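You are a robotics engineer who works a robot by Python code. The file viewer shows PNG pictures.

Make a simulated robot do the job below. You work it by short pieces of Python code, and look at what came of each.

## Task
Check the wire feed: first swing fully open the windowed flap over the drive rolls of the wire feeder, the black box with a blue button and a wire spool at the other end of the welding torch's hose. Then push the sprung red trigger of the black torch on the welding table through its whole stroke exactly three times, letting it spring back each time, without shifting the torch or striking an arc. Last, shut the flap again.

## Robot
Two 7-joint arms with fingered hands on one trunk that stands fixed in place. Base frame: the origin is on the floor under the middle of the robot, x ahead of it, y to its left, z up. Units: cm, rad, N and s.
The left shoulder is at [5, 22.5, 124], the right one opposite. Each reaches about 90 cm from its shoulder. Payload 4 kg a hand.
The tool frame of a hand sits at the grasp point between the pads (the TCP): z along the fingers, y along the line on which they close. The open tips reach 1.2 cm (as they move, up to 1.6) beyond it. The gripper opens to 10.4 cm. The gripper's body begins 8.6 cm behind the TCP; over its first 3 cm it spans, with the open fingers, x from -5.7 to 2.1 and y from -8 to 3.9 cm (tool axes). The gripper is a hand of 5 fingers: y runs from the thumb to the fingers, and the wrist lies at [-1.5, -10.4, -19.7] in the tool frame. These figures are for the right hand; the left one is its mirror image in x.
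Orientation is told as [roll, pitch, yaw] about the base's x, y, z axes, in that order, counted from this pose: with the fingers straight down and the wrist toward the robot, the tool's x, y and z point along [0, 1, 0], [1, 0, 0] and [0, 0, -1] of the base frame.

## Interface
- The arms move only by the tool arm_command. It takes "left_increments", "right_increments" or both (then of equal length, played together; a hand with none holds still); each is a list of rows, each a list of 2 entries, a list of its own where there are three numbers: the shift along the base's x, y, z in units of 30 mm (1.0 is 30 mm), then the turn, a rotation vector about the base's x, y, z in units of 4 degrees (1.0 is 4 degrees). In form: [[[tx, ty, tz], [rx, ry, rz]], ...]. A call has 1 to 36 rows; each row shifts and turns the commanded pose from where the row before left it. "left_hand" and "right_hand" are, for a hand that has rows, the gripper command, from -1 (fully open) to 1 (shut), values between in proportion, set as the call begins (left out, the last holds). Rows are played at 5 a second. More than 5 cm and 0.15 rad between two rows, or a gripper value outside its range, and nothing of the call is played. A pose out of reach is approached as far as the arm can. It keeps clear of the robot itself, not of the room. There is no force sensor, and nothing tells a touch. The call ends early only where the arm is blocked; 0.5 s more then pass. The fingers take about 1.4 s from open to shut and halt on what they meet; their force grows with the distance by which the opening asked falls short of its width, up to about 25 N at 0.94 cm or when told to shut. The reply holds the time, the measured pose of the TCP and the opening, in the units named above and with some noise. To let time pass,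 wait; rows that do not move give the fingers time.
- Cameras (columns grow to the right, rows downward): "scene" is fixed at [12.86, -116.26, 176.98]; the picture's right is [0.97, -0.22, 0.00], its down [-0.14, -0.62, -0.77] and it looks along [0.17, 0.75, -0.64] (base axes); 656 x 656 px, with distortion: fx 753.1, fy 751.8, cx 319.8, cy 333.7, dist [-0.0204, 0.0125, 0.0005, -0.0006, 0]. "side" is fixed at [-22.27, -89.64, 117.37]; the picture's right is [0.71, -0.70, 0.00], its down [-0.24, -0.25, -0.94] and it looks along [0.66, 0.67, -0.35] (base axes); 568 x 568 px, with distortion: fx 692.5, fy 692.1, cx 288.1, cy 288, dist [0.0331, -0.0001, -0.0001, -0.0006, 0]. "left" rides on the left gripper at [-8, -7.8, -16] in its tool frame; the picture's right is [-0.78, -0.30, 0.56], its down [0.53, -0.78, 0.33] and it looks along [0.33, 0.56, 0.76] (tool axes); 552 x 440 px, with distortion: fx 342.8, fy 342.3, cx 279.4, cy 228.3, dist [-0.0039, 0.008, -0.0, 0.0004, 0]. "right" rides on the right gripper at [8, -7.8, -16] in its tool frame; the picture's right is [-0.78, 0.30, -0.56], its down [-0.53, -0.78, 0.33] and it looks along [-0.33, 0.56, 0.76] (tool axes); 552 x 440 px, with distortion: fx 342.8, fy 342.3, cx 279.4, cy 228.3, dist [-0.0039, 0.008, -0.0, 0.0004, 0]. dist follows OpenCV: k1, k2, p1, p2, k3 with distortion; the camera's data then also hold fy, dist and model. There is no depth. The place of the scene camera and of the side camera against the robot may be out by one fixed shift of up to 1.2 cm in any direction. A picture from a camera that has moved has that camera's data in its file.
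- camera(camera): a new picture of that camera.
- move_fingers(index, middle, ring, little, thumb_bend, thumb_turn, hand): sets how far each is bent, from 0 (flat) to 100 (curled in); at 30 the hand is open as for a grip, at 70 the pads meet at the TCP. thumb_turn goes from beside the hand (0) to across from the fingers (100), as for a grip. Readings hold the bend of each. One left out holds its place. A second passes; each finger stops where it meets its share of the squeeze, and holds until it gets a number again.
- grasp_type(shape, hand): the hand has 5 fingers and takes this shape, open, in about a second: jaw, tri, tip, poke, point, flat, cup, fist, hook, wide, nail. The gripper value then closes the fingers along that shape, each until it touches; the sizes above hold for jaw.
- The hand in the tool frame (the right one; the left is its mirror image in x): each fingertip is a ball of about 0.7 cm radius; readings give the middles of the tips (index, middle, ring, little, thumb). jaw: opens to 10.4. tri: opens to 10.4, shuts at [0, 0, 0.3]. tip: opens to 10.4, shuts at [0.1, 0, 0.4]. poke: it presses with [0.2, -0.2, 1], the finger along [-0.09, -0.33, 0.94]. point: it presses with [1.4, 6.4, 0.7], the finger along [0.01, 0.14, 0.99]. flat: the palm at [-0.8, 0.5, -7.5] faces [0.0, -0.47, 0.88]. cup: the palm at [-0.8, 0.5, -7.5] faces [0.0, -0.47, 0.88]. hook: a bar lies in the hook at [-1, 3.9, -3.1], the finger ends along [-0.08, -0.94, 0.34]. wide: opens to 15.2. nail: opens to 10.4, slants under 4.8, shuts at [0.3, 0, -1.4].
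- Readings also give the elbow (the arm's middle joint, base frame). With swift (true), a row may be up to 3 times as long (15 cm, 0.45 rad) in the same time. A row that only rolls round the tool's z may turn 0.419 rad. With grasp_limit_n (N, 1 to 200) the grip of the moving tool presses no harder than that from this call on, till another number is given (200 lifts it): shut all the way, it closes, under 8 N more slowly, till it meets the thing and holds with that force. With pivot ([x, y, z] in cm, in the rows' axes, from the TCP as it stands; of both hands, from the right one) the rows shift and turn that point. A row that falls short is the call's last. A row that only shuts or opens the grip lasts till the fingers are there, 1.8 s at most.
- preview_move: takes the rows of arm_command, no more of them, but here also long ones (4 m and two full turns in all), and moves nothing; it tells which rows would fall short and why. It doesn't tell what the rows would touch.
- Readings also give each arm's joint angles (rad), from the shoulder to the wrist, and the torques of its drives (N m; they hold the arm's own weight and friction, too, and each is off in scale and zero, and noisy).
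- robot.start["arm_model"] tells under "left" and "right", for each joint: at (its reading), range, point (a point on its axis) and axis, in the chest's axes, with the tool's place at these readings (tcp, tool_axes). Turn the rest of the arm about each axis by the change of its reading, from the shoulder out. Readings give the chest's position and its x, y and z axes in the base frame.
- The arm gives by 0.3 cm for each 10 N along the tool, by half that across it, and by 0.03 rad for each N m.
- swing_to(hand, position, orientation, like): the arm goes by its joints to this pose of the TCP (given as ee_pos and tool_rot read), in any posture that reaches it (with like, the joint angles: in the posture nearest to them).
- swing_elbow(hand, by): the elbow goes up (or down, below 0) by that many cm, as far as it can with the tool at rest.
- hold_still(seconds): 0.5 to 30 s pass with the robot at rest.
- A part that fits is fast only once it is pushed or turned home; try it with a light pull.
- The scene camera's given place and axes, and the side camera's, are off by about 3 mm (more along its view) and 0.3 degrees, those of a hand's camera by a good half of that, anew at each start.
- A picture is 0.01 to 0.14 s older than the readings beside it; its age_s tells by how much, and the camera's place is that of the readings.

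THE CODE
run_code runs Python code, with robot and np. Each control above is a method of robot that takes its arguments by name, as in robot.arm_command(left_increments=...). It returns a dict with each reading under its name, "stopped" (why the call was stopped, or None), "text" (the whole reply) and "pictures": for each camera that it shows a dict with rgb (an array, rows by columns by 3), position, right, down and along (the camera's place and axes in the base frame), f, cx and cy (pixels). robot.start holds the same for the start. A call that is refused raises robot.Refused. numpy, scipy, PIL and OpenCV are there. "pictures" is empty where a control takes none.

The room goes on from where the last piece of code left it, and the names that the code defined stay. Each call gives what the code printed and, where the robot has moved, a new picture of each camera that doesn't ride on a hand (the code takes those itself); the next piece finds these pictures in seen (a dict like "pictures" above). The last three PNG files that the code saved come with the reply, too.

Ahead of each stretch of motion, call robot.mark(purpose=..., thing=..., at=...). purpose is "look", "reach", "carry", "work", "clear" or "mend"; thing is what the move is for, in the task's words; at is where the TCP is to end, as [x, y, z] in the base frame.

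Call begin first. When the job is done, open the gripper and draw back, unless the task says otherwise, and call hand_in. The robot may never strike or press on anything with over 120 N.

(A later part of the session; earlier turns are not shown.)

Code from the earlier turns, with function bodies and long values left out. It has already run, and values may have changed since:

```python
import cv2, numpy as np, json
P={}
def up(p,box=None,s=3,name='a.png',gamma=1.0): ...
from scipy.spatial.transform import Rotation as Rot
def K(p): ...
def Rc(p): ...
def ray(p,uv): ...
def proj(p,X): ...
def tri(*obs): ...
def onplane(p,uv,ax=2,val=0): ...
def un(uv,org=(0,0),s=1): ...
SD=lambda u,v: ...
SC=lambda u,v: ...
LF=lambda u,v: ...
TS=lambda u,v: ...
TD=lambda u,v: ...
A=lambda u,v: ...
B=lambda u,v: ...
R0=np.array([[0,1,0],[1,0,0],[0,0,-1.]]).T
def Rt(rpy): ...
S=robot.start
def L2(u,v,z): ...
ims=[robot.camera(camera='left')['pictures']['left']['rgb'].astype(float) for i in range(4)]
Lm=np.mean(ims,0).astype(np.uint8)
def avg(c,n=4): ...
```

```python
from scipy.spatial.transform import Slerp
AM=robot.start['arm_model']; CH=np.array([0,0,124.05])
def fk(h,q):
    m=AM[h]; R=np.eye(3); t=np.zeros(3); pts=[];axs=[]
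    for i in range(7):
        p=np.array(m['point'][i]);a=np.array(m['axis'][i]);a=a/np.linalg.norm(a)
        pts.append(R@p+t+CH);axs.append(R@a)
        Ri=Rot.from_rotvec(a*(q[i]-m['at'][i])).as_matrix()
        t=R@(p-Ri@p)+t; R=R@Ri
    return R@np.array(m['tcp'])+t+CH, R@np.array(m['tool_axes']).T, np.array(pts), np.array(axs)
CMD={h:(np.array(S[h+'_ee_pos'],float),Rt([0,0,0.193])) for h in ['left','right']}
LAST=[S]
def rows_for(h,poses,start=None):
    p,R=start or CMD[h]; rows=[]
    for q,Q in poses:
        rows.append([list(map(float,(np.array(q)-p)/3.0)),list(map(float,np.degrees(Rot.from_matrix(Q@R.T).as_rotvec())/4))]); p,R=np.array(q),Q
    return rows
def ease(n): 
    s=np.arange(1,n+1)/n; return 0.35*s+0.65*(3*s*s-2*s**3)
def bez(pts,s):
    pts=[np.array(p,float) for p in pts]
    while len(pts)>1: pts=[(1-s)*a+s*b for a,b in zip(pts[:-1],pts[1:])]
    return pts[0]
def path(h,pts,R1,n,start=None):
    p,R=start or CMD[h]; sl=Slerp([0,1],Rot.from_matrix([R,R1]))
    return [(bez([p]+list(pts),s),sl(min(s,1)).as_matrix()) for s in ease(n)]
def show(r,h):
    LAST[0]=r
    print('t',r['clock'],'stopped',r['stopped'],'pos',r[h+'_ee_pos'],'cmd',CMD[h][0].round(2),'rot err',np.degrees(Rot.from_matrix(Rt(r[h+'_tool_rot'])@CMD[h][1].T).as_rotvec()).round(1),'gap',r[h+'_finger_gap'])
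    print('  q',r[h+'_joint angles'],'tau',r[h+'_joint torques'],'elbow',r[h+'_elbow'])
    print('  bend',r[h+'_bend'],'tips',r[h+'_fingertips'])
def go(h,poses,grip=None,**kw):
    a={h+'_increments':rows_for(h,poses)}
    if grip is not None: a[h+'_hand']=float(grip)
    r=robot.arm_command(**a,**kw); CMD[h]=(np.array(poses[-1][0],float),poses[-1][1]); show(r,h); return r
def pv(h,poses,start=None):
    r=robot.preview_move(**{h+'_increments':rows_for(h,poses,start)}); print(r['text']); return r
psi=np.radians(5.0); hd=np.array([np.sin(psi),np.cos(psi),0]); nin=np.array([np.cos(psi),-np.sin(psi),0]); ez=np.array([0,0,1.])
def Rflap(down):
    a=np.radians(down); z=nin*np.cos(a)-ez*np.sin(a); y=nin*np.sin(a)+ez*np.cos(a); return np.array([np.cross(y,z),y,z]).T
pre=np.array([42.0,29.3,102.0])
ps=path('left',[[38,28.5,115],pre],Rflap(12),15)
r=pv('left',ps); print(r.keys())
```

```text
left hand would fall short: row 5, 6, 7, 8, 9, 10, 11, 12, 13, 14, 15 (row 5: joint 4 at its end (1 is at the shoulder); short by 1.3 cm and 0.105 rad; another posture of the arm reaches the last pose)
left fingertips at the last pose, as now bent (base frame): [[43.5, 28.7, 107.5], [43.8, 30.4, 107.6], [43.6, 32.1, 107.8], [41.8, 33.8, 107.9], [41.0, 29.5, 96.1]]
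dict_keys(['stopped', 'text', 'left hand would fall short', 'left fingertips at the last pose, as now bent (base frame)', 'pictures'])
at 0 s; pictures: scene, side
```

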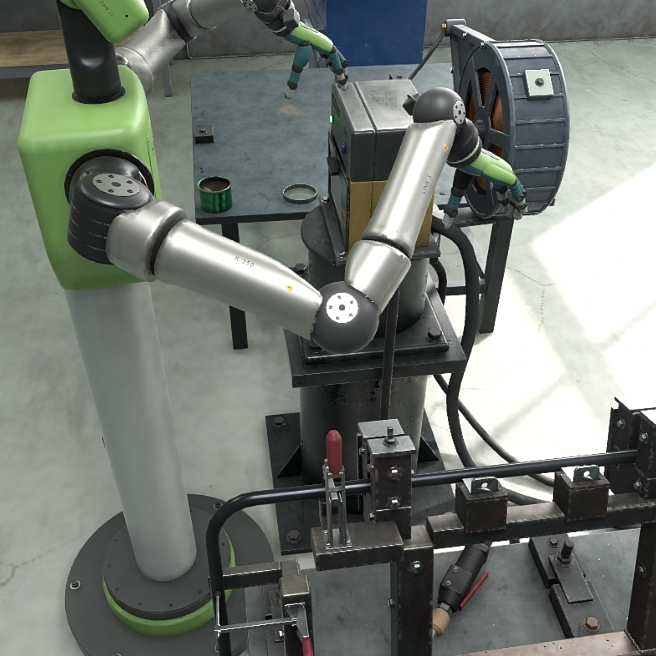

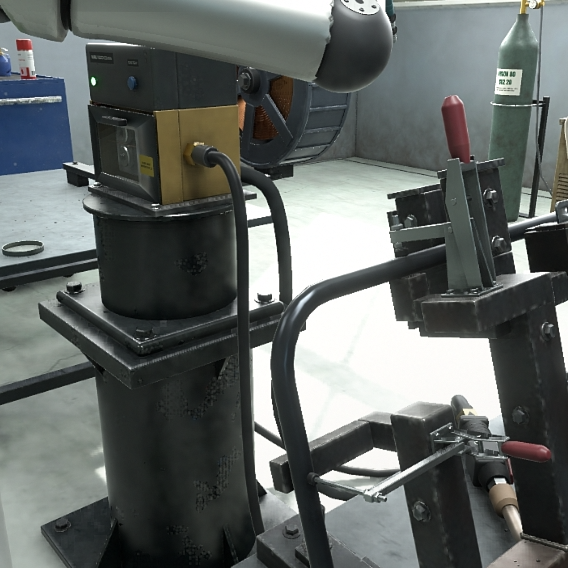

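```python
def wrist(h,p,R): return p+R@np.array([1.5 if h=='left' else -1.5,-10.4,-19.7])
def path2(h,pts,R1,n,rp=1.0,start=None):
    p,R=start or CMD[h]; sl=Slerp([0,1],Rot.from_matrix([R,R1]))
    return [(bez([p]+list(pts),s),sl(min(s,1)**rp).as_matrix()) for s in ease(n)]
ps=path2('left',[[40.5,28.5,117],[40.5,29.3,104],pre],Rflap(12),18,rp=1.7)
for p,R in ps:
    w=wrist('left',p,R); f=p+R@np.array([0,6.6,0.7])
    print(p.round(1),'wrist',w.round(1),round(np.linalg.norm(w-[5,22.5,124]),1),'finger',f.round(1))
print(np.abs(np.array(rows_for('left',ps))).max(0))
r=pv('left',ps)
```

```text
[ 44.8  27.5 119.4] wrist [ 34.3  27.  139.1] 33.2 finger [ 51.3  28.8 118.8]
[ 44.3  27.6 119.1] wrist [ 33.6  27.1 138.6] 32.5 finger [ 50.8  28.9 118.4]
[ 43.8  27.8 118.5] wrist [ 32.7  27.3 137.9] 31.4 finger [ 50.3  29.  118. ]
[ 43.3  27.9 117.7] wrist [ 31.6  27.5 136.7] 29.9 finger [ 49.8  29.1 117.4]
[ 42.7  28.1 116.6] wrist [ 30.2  27.7 135.1] 28.1 finger [ 49.3  29.2 116.6]
[ 42.2  28.3 115.4] wrist [ 28.7  27.9 133.1] 26.0 finger [ 48.8  29.4 115.7]
[ 41.8  28.4 113.9] wrist [ 27.   28.2 130.6] 23.7 finger [ 48.3  29.4 114.7]
[ 41.5  28.6 112.3] wrist [ 25.3  28.5 127.7] 21.5 finger [ 47.9  29.5 113.7]
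[ 41.3  28.8 110.6] wrist [ 23.6  28.9 124.3] 19.7 finger [ 47.5  29.5 112.6]
[ 41.1  28.9 108.9] wrist [ 22.1  29.3 120.6] 18.7 finger [ 47.2  29.6 111.6]
[ 41.1  29.  107.3] wrist [ 20.9  29.8 116.7] 18.9 finger [ 46.8  29.5 110.7]
[ 41.2  29.1 105.9] wrist [ 19.9  30.3 112.7] 20.2 finger [ 46.4  29.5 110. ]
[ 41.3  29.2 104.7] wrist [ 19.4  30.7 108.9] 22.5 finger [ 45.9  29.4 109.4]
[ 41.4  29.2 103.7] wrist [ 19.2  31.2 105.2] 25.1 finger [ 45.5  29.4 108.9]
[ 41.6  29.3 103. ] wrist [ 19.4  31.7 102.1] 27.8 finger [ 45.1  29.3 108.6]
[ 41.7  29.3 102.5] wrist [19.8 32.1 99.4] 30.3 finger [ 44.6  29.2 108.5]
[ 41.9  29.3 102.2] wrist [20.3 32.4 97.3] 32.3 finger [ 44.3  29.2 108.4]
[ 42.   29.3 102. ] wrist [20.8 32.7 95.9] 33.8 finger [ 44.   29.1 108.3]
[[0.18455362 0.05843999 0.56169803]
 [0.09365492 1.76987643 0.30570302]]
left hand would fall short: row 7, 8, 9, 10, 11, 12, 13, 14, 15, 16, 17, 18 (row 7: joint 4 at its end (1 is at the shoulder); short by 0.8 cm and 0.035 rad; another posture of the arm reaches the last pose)
left fingertips at the last pose, as now bent (base frame): [[43.5, 28.7, 107.5], [43.8, 30.4, 107.6], [43.6, 32.1, 107.8], [41.8, 33.7, 107.9], [41.1, 29.5, 96.1]]
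at 0 s; pictures: scene, side
```

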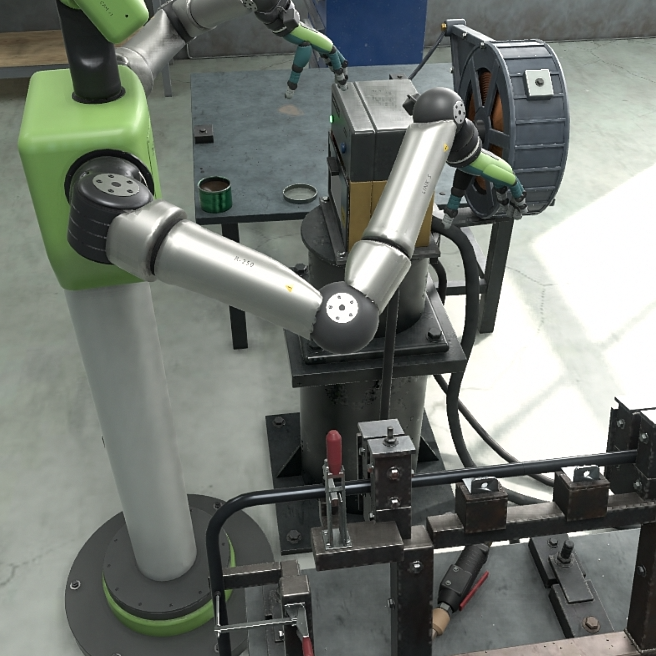

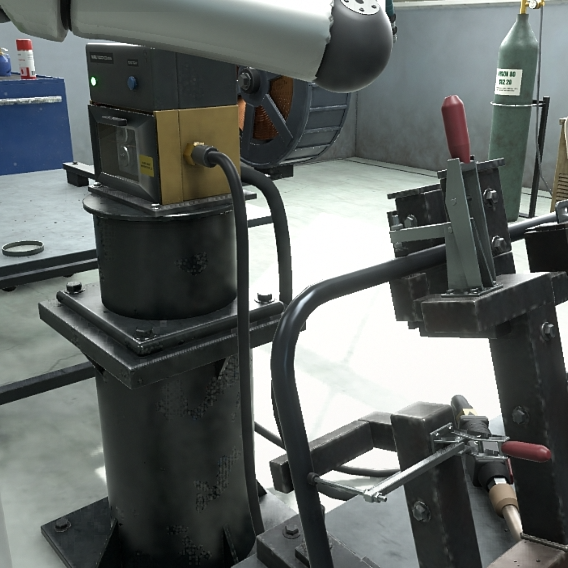

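```python
for q4 in [2.3,2.4,2.45,2.51]:
    q=list(AM['left']['at']);q[3]=q4;print(q4,np.linalg.norm(fk('left',q)[2][5]-[5,22.5,124]).round(1))
def Rz(d): return Rot.from_euler('z',d,degrees=True).as_matrix()
def appr(n=18,yaw=24,bow=10):
    p,R=CMD['left']; sl=Slerp([0,1],Rot.from_matrix([R,Rflap(12)])); out=[]
    for s in ease(n):
        s=min(s,1)
        b=np.sin(np.pi*s)
        out.append((bez([p,[41.5,28+bow,117],[42.5,29.3+bow,105],pre],s),Rz(-yaw*b)@sl(s**1.15).as_matrix()))
    return out
ps=appr()
for p,R in ps:
    w=wrist('left',p,R); f=p+R@np.array([3.3,6.6,0.7]);f2=p+R@np.array([3.3,4.5,0.7])
    print(p.round(1),'wrist',w.round(1),round(np.linalg.norm(w-[5,22.5,124]),1),'finger',f.round(1),f2.round(1))
print(np.abs(np.array(rows_for('left',ps))).max(0), max(np.linalg.norm(r[1]) for r in rows_for('left',ps))*4)
r=pv('left',ps)
```

```text
2.3 31.5
2.4 28.5
2.45 26.9
2.51 25.0
[ 44.9  28.2 119.5] wrist [ 34.   28.1 138.9] 33.1 finger [ 50.9  32.5 118.9] [ 48.8  32.2 118.8]
[ 44.5  29.3 119.1] wrist [ 33.   29.7 138.2] 32.2 finger [ 50.8  33.2 118.7] [ 48.7  33.  118.6]
[ 44.1  30.5 118.5] wrist [ 31.7  31.8 137. ] 31.1 finger [ 50.6  34.  118.5] [ 48.6  34.  118.2]
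[ 43.7  31.8 117.7] wrist [ 30.3  34.2 135.4] 30.1 finger [ 50.5  34.8 118.1] [ 48.4  34.9 117.7]
[ 43.3  33.  116.8] wrist [ 28.9  36.7 133.4] 29.4 finger [ 50.3  35.6 117.5] [ 48.2  35.8 117. ]
[ 43.   34.2 115.5] wrist [ 27.6  39.3 130.9] 29.0 finger [ 50.   36.2 116.8] [ 48.1  36.6 116.2]
[ 42.7  35.1 114.1] wrist [ 26.5  41.6 127.9] 29.0 finger [ 49.7  36.7 116. ] [ 47.9  37.2 115.2]
[ 42.5  35.7 112.6] wrist [ 25.4  43.5 124.6] 29.3 finger [ 49.4  37.1 115. ] [ 47.6  37.6 114. ]
[ 42.4  36.1 111. ] wrist [ 24.4  44.8 121. ] 29.7 finger [ 49.   37.3 114. ] [ 47.4  37.9 112.8]
[ 42.3  36.1 109.3] wrist [ 23.5  45.2 117.2] 30.1 finger [ 48.6  37.4 113. ] [ 47.1  37.9 111.6]
[ 42.2  35.8 107.8] wrist [ 22.7  44.9 113.5] 30.4 finger [ 48.1  37.3 112. ] [ 46.8  37.7 110.4]
[ 42.2  35.1 106.3] wrist [ 21.9  43.8 109.8] 30.7 finger [ 47.6  37.  111. ] [ 46.4  37.3 109.4]
[ 42.2  34.3 105.1] wrist [ 21.3  42.1 106.4] 31.0 finger [ 47.   36.5 110.2] [ 46.   36.7 108.4]
[ 42.1  33.2 104.1] wrist [ 20.9  40.  103.3] 31.4 finger [ 46.4  35.7 109.6] [ 45.5  35.9 107.7]
[ 42.1  32.1 103.2] wrist [ 20.7  37.8 100.7] 32.0 finger [ 45.8  34.9 109.1] [ 45.   35.  107.1]
[ 42.1  31.  102.6] wrist [20.6 35.7 98.6] 32.6 finger [ 45.2  34.  108.7] [ 44.6  34.  106.7]
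[ 42.   30.  102.2] wrist [20.7 34.  97. ] 33.3 finger [ 44.7  33.1 108.5] [ 44.2  33.1 106.4]
[ 42.   29.3 102. ] wrist [20.8 32.7 95.9] 33.8 finger [ 44.3  32.4 108.3] [ 43.9  32.4 106.3]
[[0.1341011  0.42967872 0.54283064]
 [0.53018393 1.41860357 1.11552019]] 6.43292381588365
every row is in reach
left fingertips at the last pose, as now bent (base frame): [[43.5, 28.7, 107.5], [43.8, 30.4, 107.6], [43.5, 32.1, 107.8], [41.8, 33.7, 107.9], [41.0, 29.5, 96.1]]
at 0 s; pictures: scene, side
```

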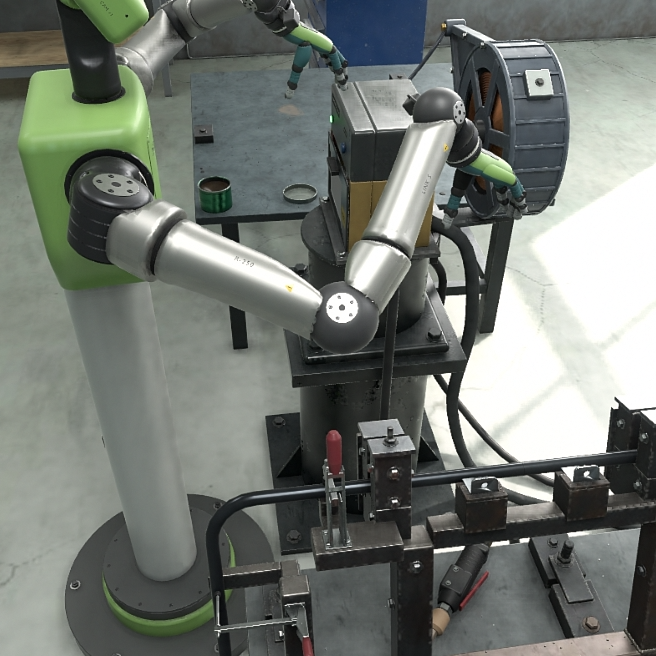

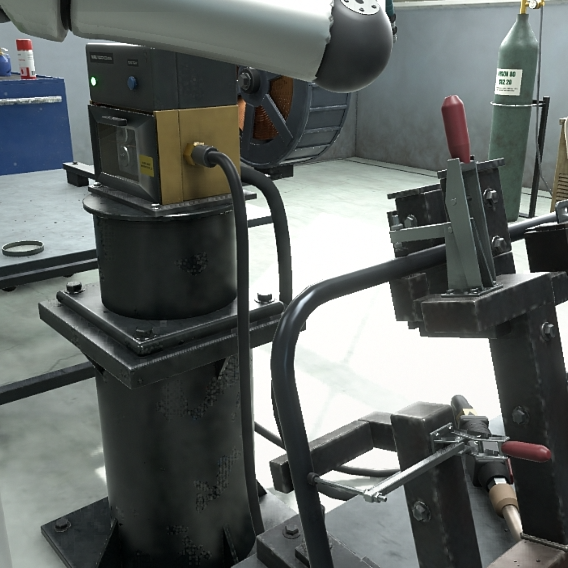

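```python
ps=appr(16,22,8.5)
print(min(np.linalg.norm(wrist('left',p,R)-[5,22.5,124]) for p,R in ps))
t=robot.preview_move(left_increments=rows_for('left',ps))['text']; print(t[:60])
assert t.startswith('every row')
robot.mark(purpose='reach',thing='windowed flap of the wire feeder',at=list(map(float,pre)))
r=go('left',ps,grip=0.35)
L1=avg('left'); up(L1,s=2,name='l.png',gamma=0.7)
```

```text
27.92316863169254
every row is in reach
left fingertips at the last pose, as n
t 4.9 stopped None pos [42.1, 29.54, 101.94] cmd [ 42.   29.3 102. ] rot err [-0.2  0.2  0.1] gap 3.5
  q [1.293, 1.267, -2.45, 2.218, 1.676, 1.686, -0.799] tau [7.28, 2.35, 4.17, 3.61, -0.99, 0.8, 0.04] elbow [15.76, 55.38, 119.29]
  bend [57.0, 57.0, 57.0, 57.0, 57.0, 100.0] tips [[-0.63, 2.35, 0.41], [1.12, 2.35, 0.25], [2.69, 2.5, 0.06], [4.15, 2.73, -1.24], [-0.08, -2.6, 0.31]]
at 5 s; pictures: scene, side, l.png
```

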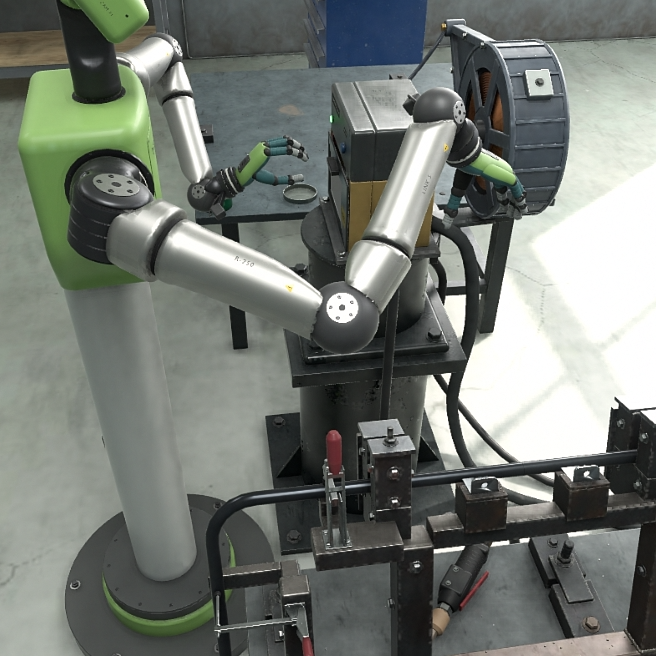

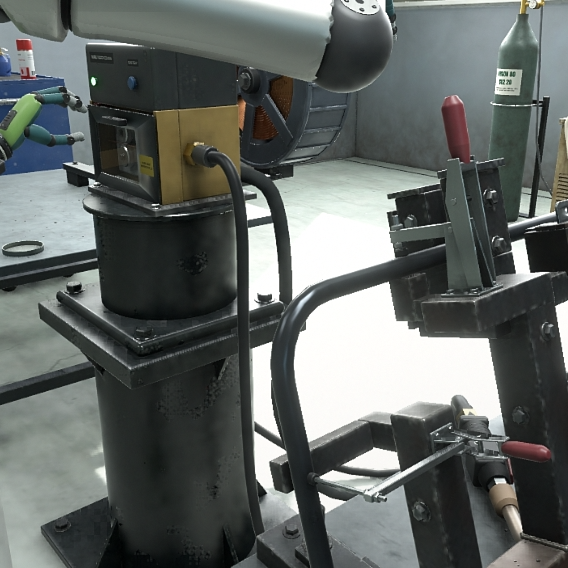

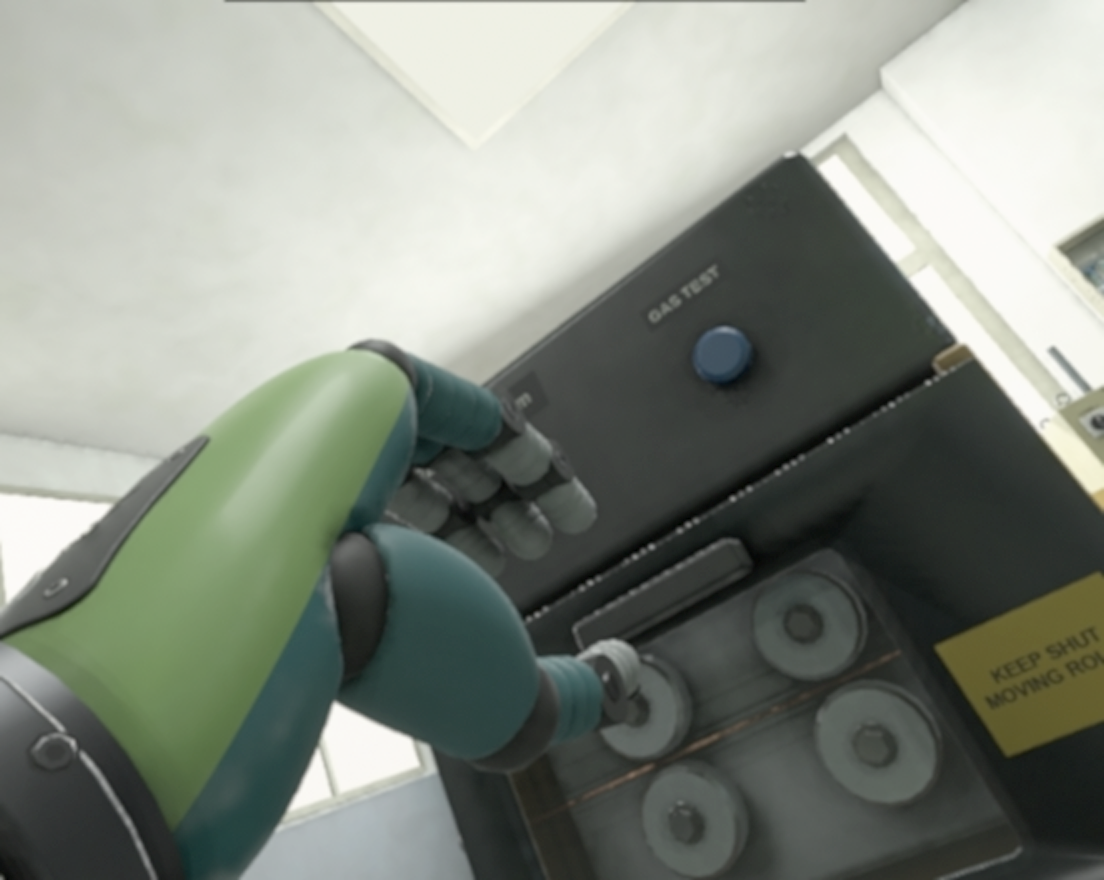

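```python
up(L1,(260,240,400,350),8,'a.png',0.55)
S1=avg('scene');D1=avg('side')
up(S1,(180,110,360,250),6,'b.png',0.7)
up(D1,(0,70,170,210),6,'c.png',0.7)
r1=LAST[0]
T=np.array(r1['left_fingertips'])@Rt(r1['left_tool_rot']).T+r1['left_ee_pos']
print(T.round(2));print(((proj(S1,T)-[180,110]+.5)*6-.5).round(0));print(((proj(D1,T)-[0,70]+.5)*6-.5).round(0));print(((proj(L1,T)+.5)*2-.5).round(0))
```

```text
[[ 42.94  28.84 104.15]
 [ 42.93  30.6  104.18]
 [ 42.91  32.18 104.36]
 [ 41.82  33.74 104.85]
 [ 41.85  29.47  99.33]]
[[748. 277.]
 [737. 255.]
 [728. 231.]
 [689. 203.]
 [717. 394.]]
[[530. 236.]
 [501. 230.]
 [474. 220.]
 [414. 203.]
 [504. 399.]]
[[574. 506.]
 [527. 534.]
 [484. 553.]
 [420. 560.]
 [613. 669.]]
at 5 s; pictures: a.png, b.png, c.png
```

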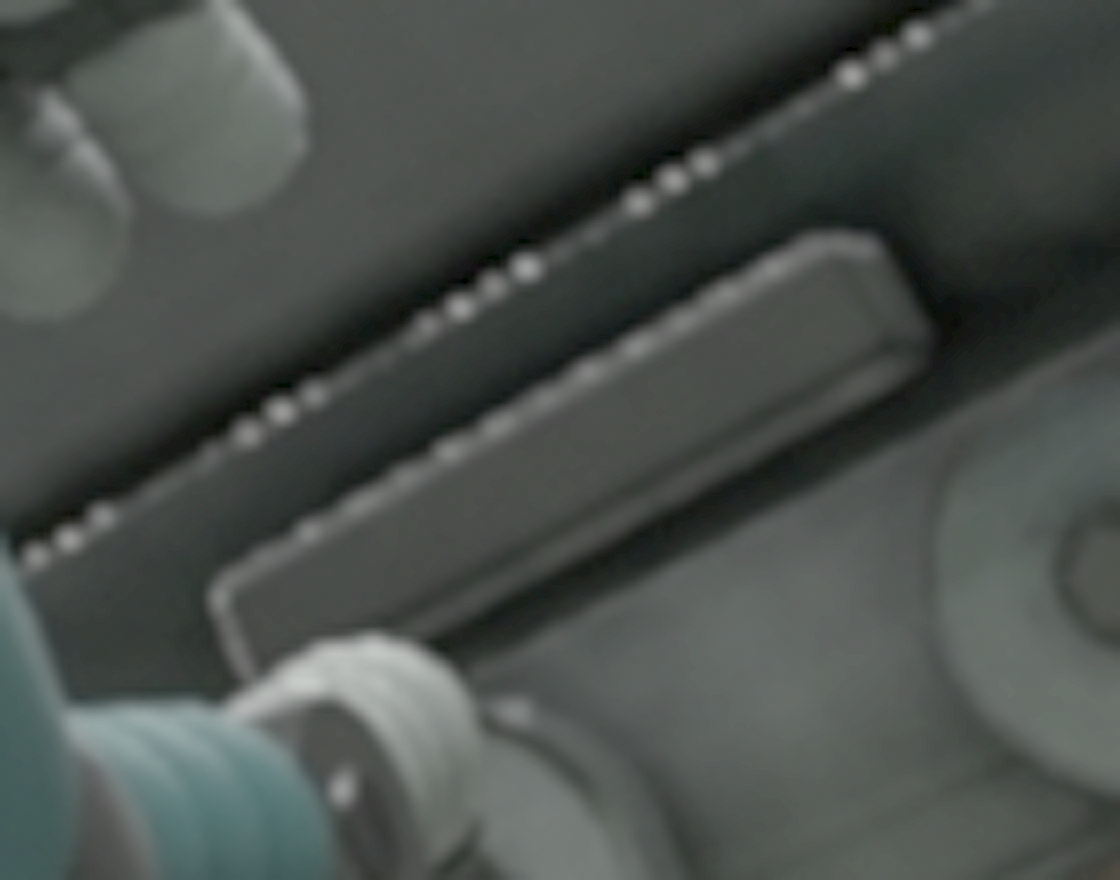

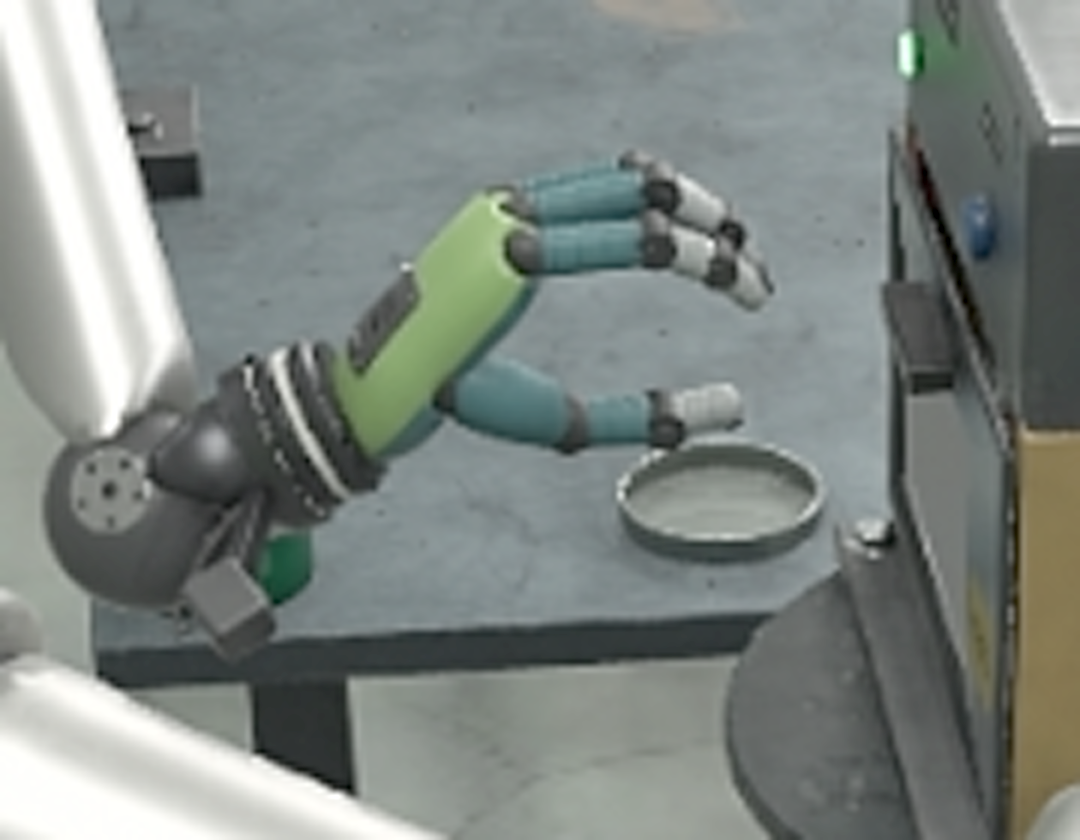

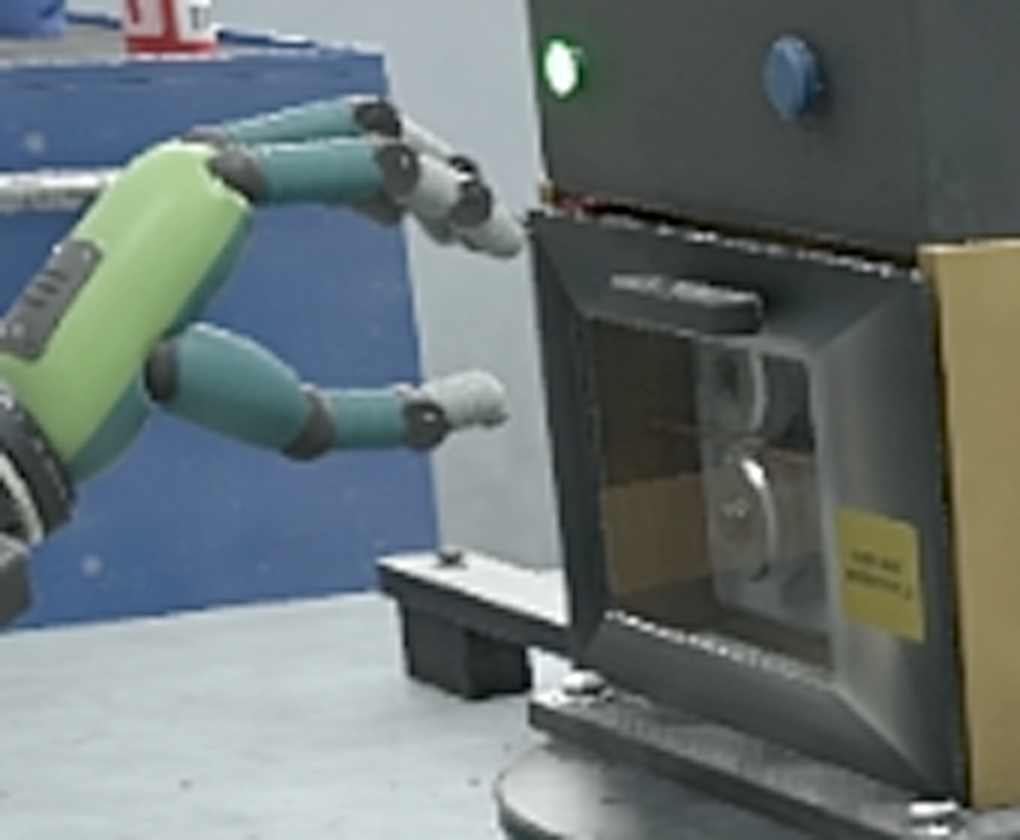

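```python
La=lambda u,v:(P['left'],un((u,v),(240,210),4))
Lb=lambda u,v:(L1,un((u,v),(260,240),8))
Lc=lambda u,v:(L1,un((u,v),(0,0),2))
print('tab front top near',tri(La(627,336),Lb(828,234)))
print('tab front top far',tri(La(372,388),Lb(210,595)))
print('tab back top near',tri(La(608,268),Lb(880,238)))
print('blue',tri(La(655,160),Lc(720,354)))
print('flap top near',tri(La(1043,138),Lc(972,360)))
print('label TL',tri(La(815,285),Lc(935,645)))
print('label BL',tri(La(833,310),Lc(1008,757)))
def onpl(p,uv,pt,n):
    o,d=ray(p,uv); return (o+d*((np.array(pt)-o)@n)/(d@n)).round(2)
c=tri(La(627,336),Lb(828,234))[0]
print('tab front bottom near',onpl(*Lb(890,342),c,nin))
from scipy.optimize import least_squares
def corr(p,dt,dr):
    q=dict(p);R=Rot.from_rotvec(dr).as_matrix()
    q['position']=np.array(p['position'])+dt
    for k in ['right','down','along']: q[k]=R@np.array(p[k])
    return q
T0={h:np.array(S[h+'_fingertips'])@Rt(S[h+'_tool_rot']).T+S[h+'_ee_pos'] for h in ['left','right']}
known=[('scene',T[0],un((750,288),(180,110),6)),('scene',T[4],un((720,404),(180,110),6)),
('side',T[0],un((502,238),(0,70),6)),('side',T[4],un((483,394),(0,70),6)),
('scene',T0['left'][4],un((266,284),(200,0),3)),('scene',T0['left'][0],un((431,261),(200,0),3)),('scene',T0['right'][4],un((741,675),(200,0),3))]
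feats=[[SD(355,315),SC(262,437),La(655,160),Lc(720,354)],[SD(166,305),SC(205,295),LF(506,582)],[SD(478,925),SC(258,968),LF(1043,582)],[SD(185,818),SC(175,692),LF(668,655)],
[SD(297,503),SC(203,562),La(627,336),Lb(828,234)],[SC(185,487),La(372,388),Lb(210,595)],[SD(470,457),SC(300,610)],
[A(431,158),B(605,52)],[A(612,280),B(725,346)],[A(615,368),B(748,488)],[A(676,208),B(762,237)],[A(503,128),B(413,343)],[A(680,558),B(897,748)],[A(600,668),B(808,1005)],[A(277,648),B(520,1018)],[A(884,316),B(948,395)],[A(83,640),B(185,1193)],
[TS(485,697),TD(670,635)],[TS(390,697),TD(600,665)]]
def nm(p):
    if p['rgb'].shape[0]==656: return 'scene'
    if p['rgb'].shape[0]==568: return 'side'
    return 'hand'
X0=np.array([tri(*f)[0] for f in feats])
def cams(x): return {'scene':corr(P['scene'],x[0:3]+x[3:6],x[6:9]),'side':corr(P['side'],x[0:3]+x[9:12],x[12:15])}
def res(x):
    C=cams(x);X=x[15:].reshape(-1,3)
    o=[x[0:3]/0.6,x[3:6]/0.25,x[6:9]/0.004,x[9:12]/0.25,x[12:15]/0.004]
    for c,Xk,uv in known: o.append((proj(C[c],Xk)[0]-uv)/0.7)
    for f,Xi in zip(feats,X):
        for p,uv in f: o.append((proj(C.get(nm(p),p),Xi)[0]-uv)/(1.5 if nm(p)=='hand' else 0.7))
    return np.concatenate(o)
so=least_squares(res,np.r_[np.zeros(15),X0.ravel()],loss='soft_l1')
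print(so.x[:15].round(4), np.sqrt(np.mean(so.fun**2)))
print(so.x[15:].reshape(-1,3).round(2))
CC=cams(so.x)
```

```text
tab front top near (array([ 47.81,  25.82, 101.97]), [0.09, 0.09])
tab front top far (array([ 48.43,  32.6 , 101.91]), [0.06, 0.06])
tab back top near (array([ 49.53,  25.69, 102.04]), [0.03, 0.03])
blue (array([ 49.29,  22.74, 108.55]), [0.07, 0.07])
flap top near (array([ 48.89,  16.15, 103.42]), [0.07, 0.07])
label TL (array([49.2 , 21.98, 96.2 ]), [0.08, 0.08])
label BL (array([49.28, 22.05, 92.69]), [0.03, 0.03])
tab front bottom near [ 47.82  25.9  100.95]
[ 5.590e-01  4.238e-01  1.514e-01 -1.570e-02 -2.130e-02  6.460e-02
 -1.000e-04  1.000e-04  4.100e-03  9.240e-02  8.600e-02 -3.750e-02
 -1.400e-03  1.900e-03 -3.100e-03] 0.44870557449225246
[[ 49.33  22.77 108.64]
 [ 50.68  38.2  108.18]
 [ 47.74  15.32  87.91]
 [ 49.57  38.94  88.06]
 [ 47.84  25.78 101.93]
 [ 48.49  32.63 101.91]
 [ 49.51  16.47 104.17]
 [ 28.28 -57.27 112.43]
 [ 36.2  -57.34 103.17]
 [ 36.22 -58.62  98.88]
 [ 39.05 -56.62 106.1 ]
 [ 34.36 -46.76 101.92]
 [ 38.26 -63.5   90.98]
 [ 35.21 -63.14  82.8 ]
 [ 20.52 -61.97  88.  ]
 [ 48.12 -59.32  99.87]
 [ 12.26 -57.4   84.25]
 [ 50.49 -56.16  64.71]
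 [ 47.79 -55.97  65.26]]
at 5 s; pictures: none, as the robot has not moved
```

```python
CMD['left']=(CMD['left'][0]+[0.06,0.12,-0.03],CMD['left'][1])
CMD['right']=(np.array([62.05,-17.78,114.34]),CMD['right'][1])
tabc=np.array([48.13,29.2,101.44]); face=tabc+1.72*nin
for nme,uv in [('bot far',(146,775)),('top far',(75,92)),('top near',(668,192)),('bot near',(722,980)),('bot mid',(400,880))]:
    print(nme,onpl(CC['side'],un(uv,(80,95),9),face,nin))
print('plate edge',onplane(CC['side'],un((680,1048),(80,95),9),2,87.4))
hinge=face+0.2*nin; hinge[2]=88.4
def Rh(th): return Rot.from_rotvec(-hd*np.radians(th)).as_matrix()
def onflap(p0,th): return hinge+Rh(th)@(np.array(p0)-hinge)
g=tabc+0.42*nin-0.6*hd
ps1=path('left',[g-3*nin,g],Rflap(3),7)
ps2=[(onflap(g,28*s),Rflap(3-20*s)) for s in ease(9)]
print(g,ps2[-1][0])
t=robot.preview_move(left_increments=rows_for('left',ps1+ps2))['text']; print(t)
```

```text
bot far [50.94 41.6  87.99]
top far [ 50.95  41.67 103.34]
top near [ 48.64  15.27 103.52]
bot near [48.64 15.28 88.01]
bot mid [49.85 29.15 87.67]
plate edge [46.17 13.23 87.4 ]
[ 48.49610833  28.56567777 101.44      ] [42.57240534 29.08393463 99.20942927]
every row is in reach
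left fingertips at the last pose, as now bent (base frame): [[42.2, 28.5, 101.6], [42.2, 30.2, 101.6], [42.0, 31.8, 101.6], [41.0, 33.4, 101.4], [43.5, 28.9, 96.9]]
at 5 s; pictures: scene, side
```

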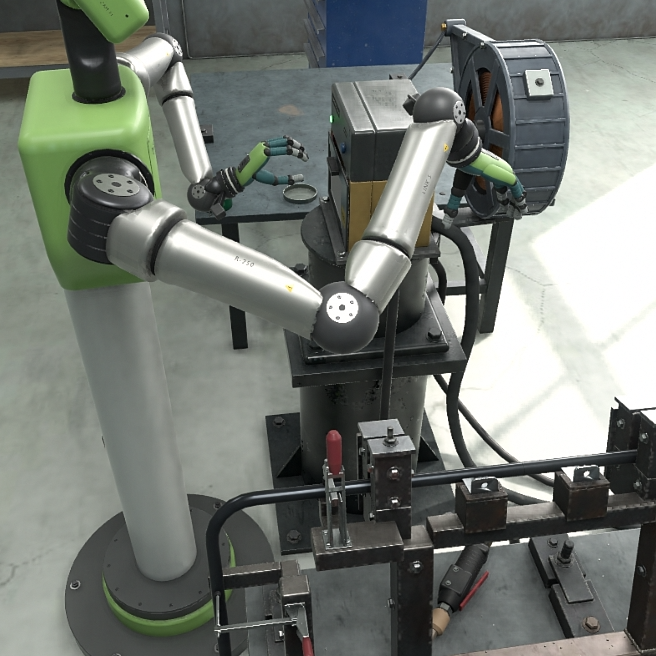

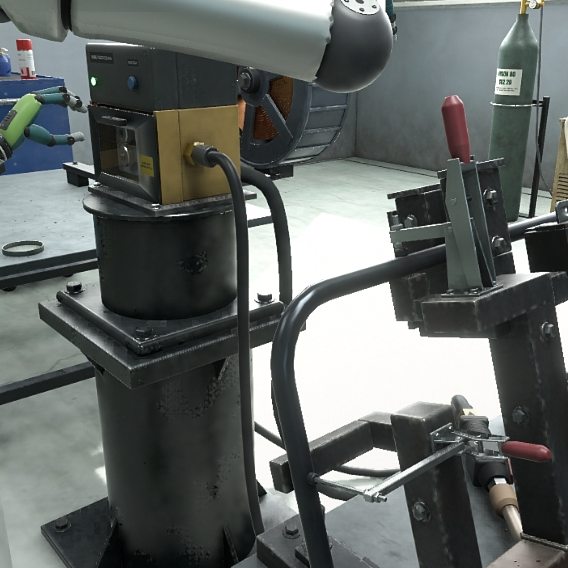

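```python
hinge[2]=88.1
robot.mark(purpose='reach',thing='tab of the windowed flap',at=list(map(float,g)))
r=go('left',ps1)
r=go('left',[CMD['left']],grip=1.0,grasp_limit_n=15)
L2p=avg('left',2); up(L2p,(140,140,420,400),4,'l.png',0.6)
up(avg('scene',2),(250,120,370,240),8,'b.png',0.7)
up(avg('side',2),(40,70,170,200),8,'c.png',0.7)
```

```text
t 6.6 stopped None pos [48.54, 28.55, 101.41] cmd [ 48.5   28.57 101.44] rot err [-0.1  0.1 -0.3] gap 3.5
  q [1.079, 1.131, -2.114, 1.981, 1.665, 1.686, -0.738] tau [10.73, 4.88, 4.54, 2.95, -0.67, 0.79, 0.06] elbow [19.01, 53.68, 115.3]
  bend [57.0, 57.0, 57.0, 57.0, 57.0, 100.0] tips [[-0.63, 2.35, 0.41], [1.12, 2.35, 0.25], [2.69, 2.5, 0.06], [4.15, 2.73, -1.24], [-0.08, -2.6, 0.31]]
t 8.6 stopped None pos [48.54, 28.52, 101.41] cmd [ 48.5   28.57 101.44] rot err [ 0.   0.  -0.2] gap 0.82
  q [1.08, 1.129, -2.114, 1.981, 1.667, 1.684, -0.74] tau [10.07, 4.44, 4.8, 2.13, -0.64, 0.81, 0.1] elbow [18.96, 53.55, 115.25]
  bend [67.0, 67.0, 67.0, 70.0, 68.0, 100.0] tips [[-0.6, 1.11, 0.41], [1.07, 1.16, 0.4], [2.73, 1.17, 0.15], [4.32, 0.89, -1.25], [0.02, -0.98, 0.29]]
at 9 s; pictures: scene, side, l.png, b.png, c.png
```

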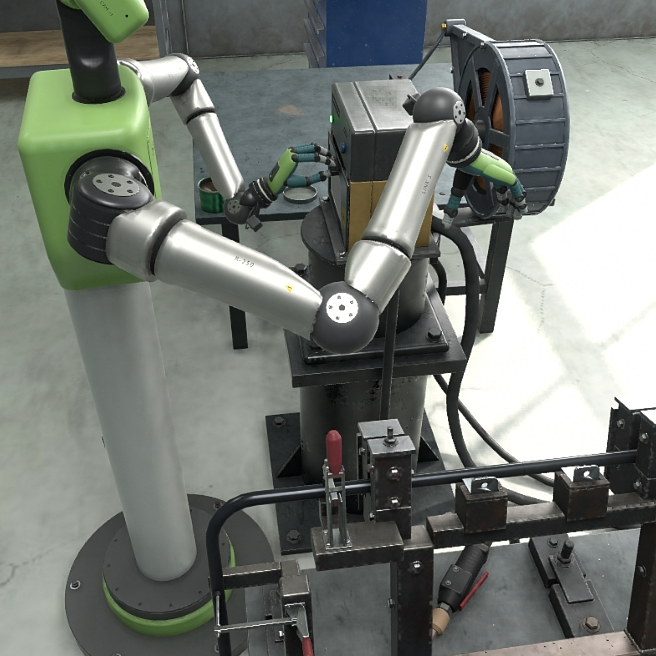

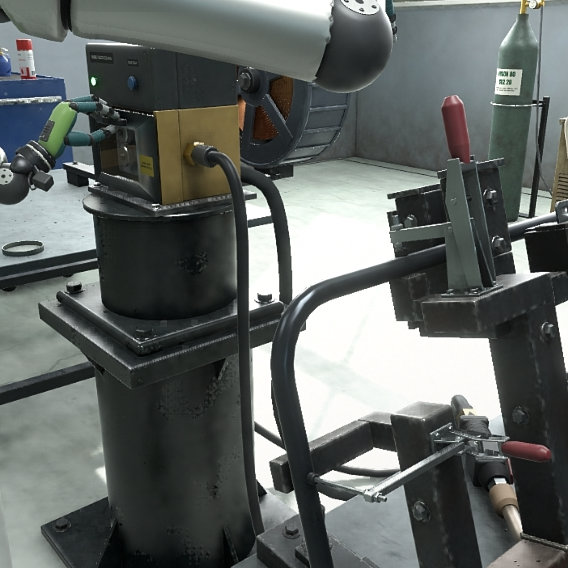

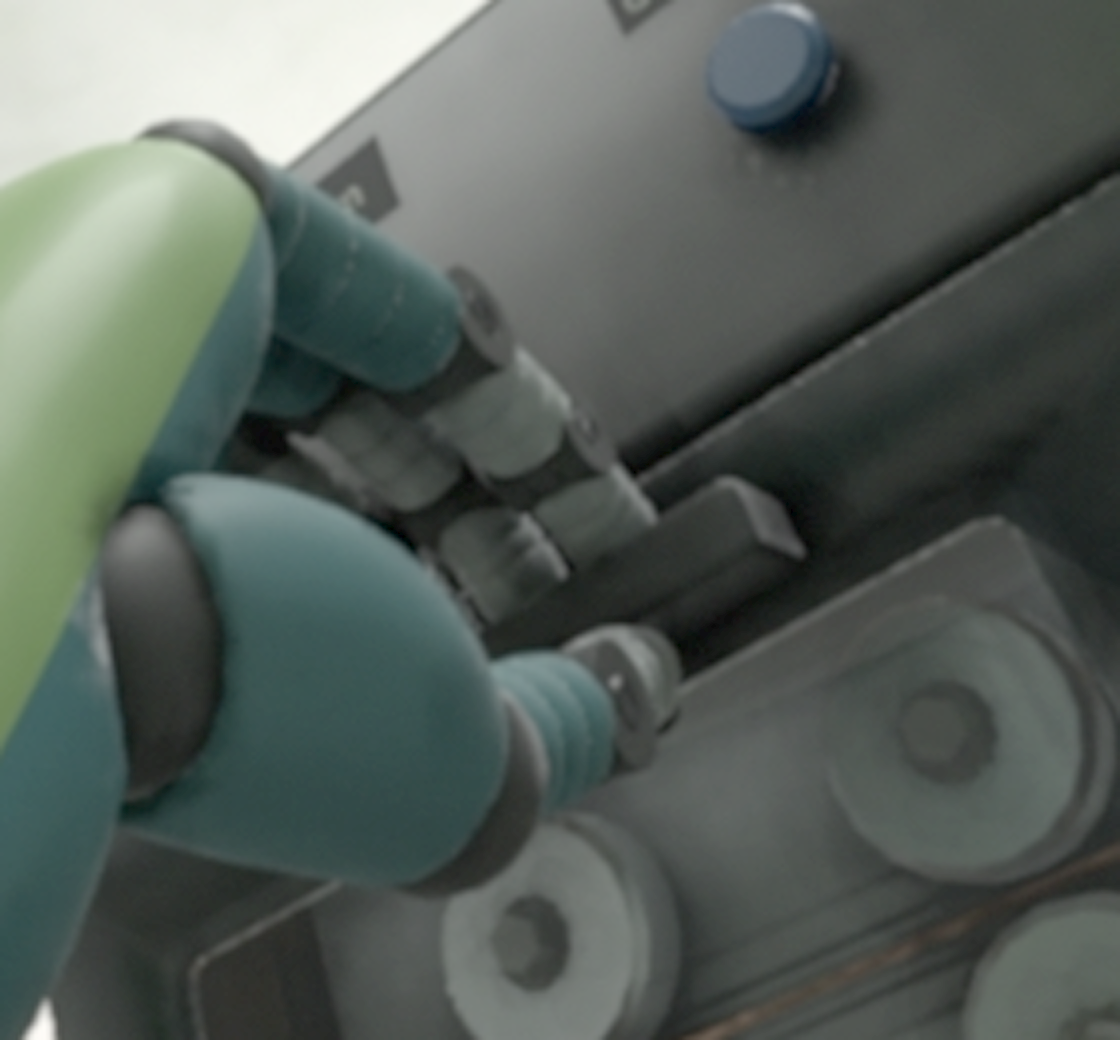

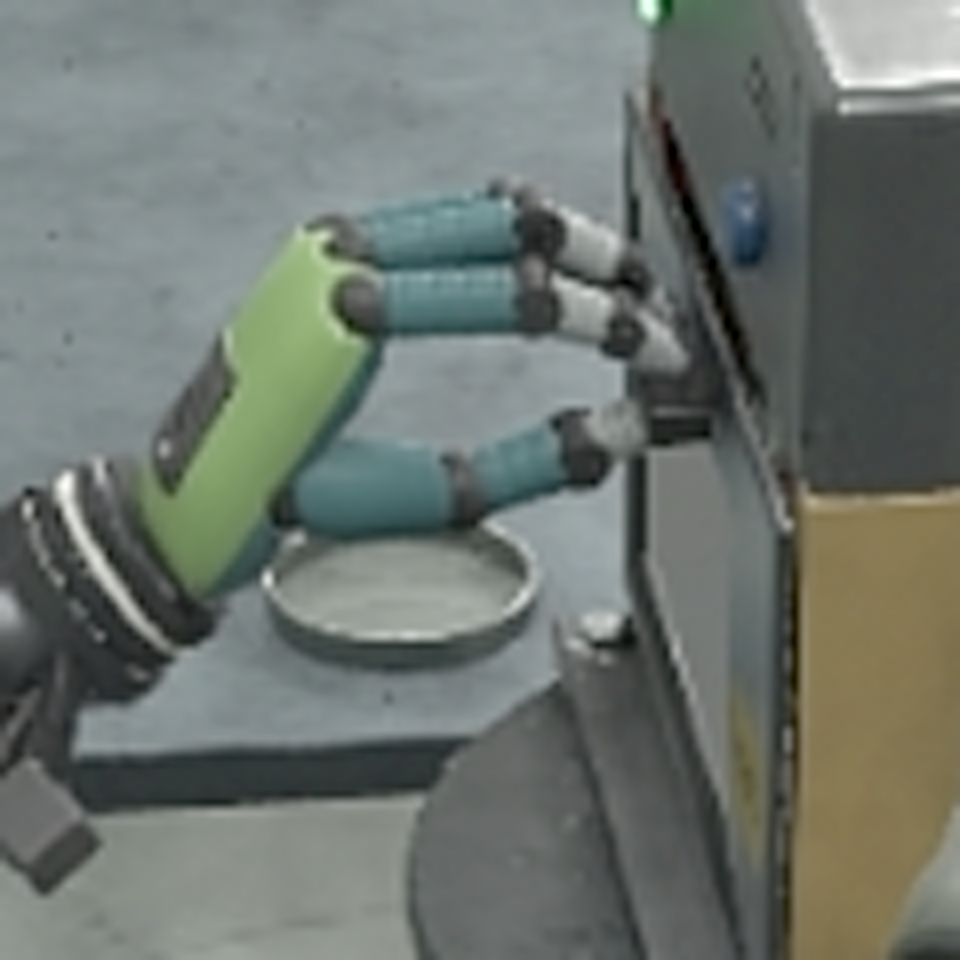

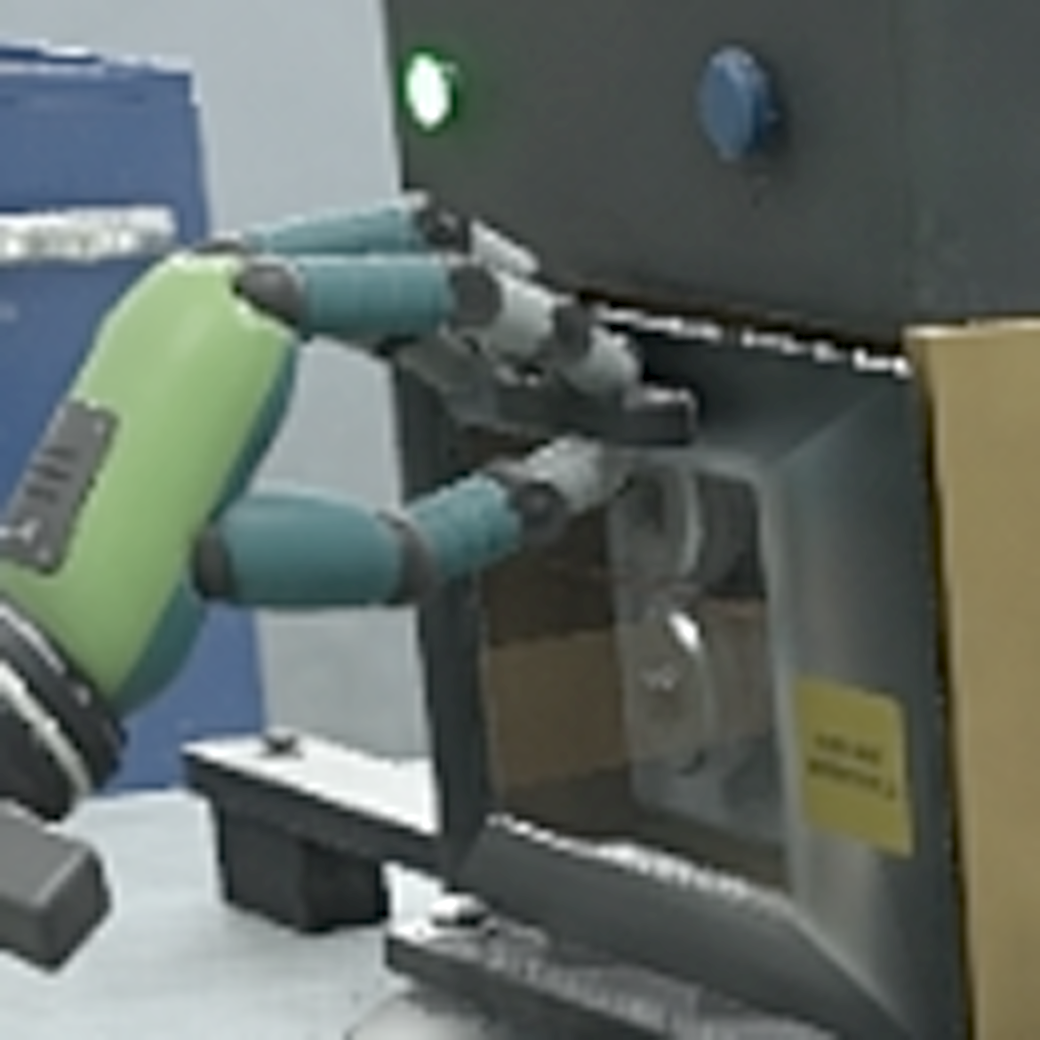

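```python
ps2=[(onflap(g,32*s),Rflap(3-22*s)) for s in ease(11)]
t=robot.preview_move(left_increments=rows_for('left',ps2))['text']; print(t[:80])
assert t.startswith('every row')
robot.mark(purpose='work',thing='swing open the windowed flap',at=list(map(float,ps2[-1][0])))
r=go('left',ps2)
L3=avg('left',2); up(L3,None,2,'l.png',0.6)
up(avg('scene',2),(230,120,370,260),7,'b.png',0.7)
up(avg('side',2),(20,80,180,230),7,'c.png',0.7)
```

```text
every row is in reach
left fingertips at the last pose, as now bent (base frame)
t 11.2 stopped None pos [41.71, 29.09, 98.68] cmd [41.68 29.16 98.62] rot err [-0.1 -0.3  0.1] gap 0.82
  q [0.607, 1.011, -1.745, 1.7, 1.246, 1.991, -0.717] tau [8.74, 7.17, 3.76, 2.46, 0.14, 0.12, 0.04] elbow [16.33, 50.94, 107.04]
  bend [67.0, 67.0, 67.0, 70.0, 68.0, 100.0] tips [[-0.6, 1.11, 0.41], [1.09, 1.17, 0.3], [2.72, 1.18, 0.04], [4.32, 0.89, -1.25], [-0.02, -1.07, 0.37]]
at 11 s; pictures: scene, side, l.png, b.png, c.png
```

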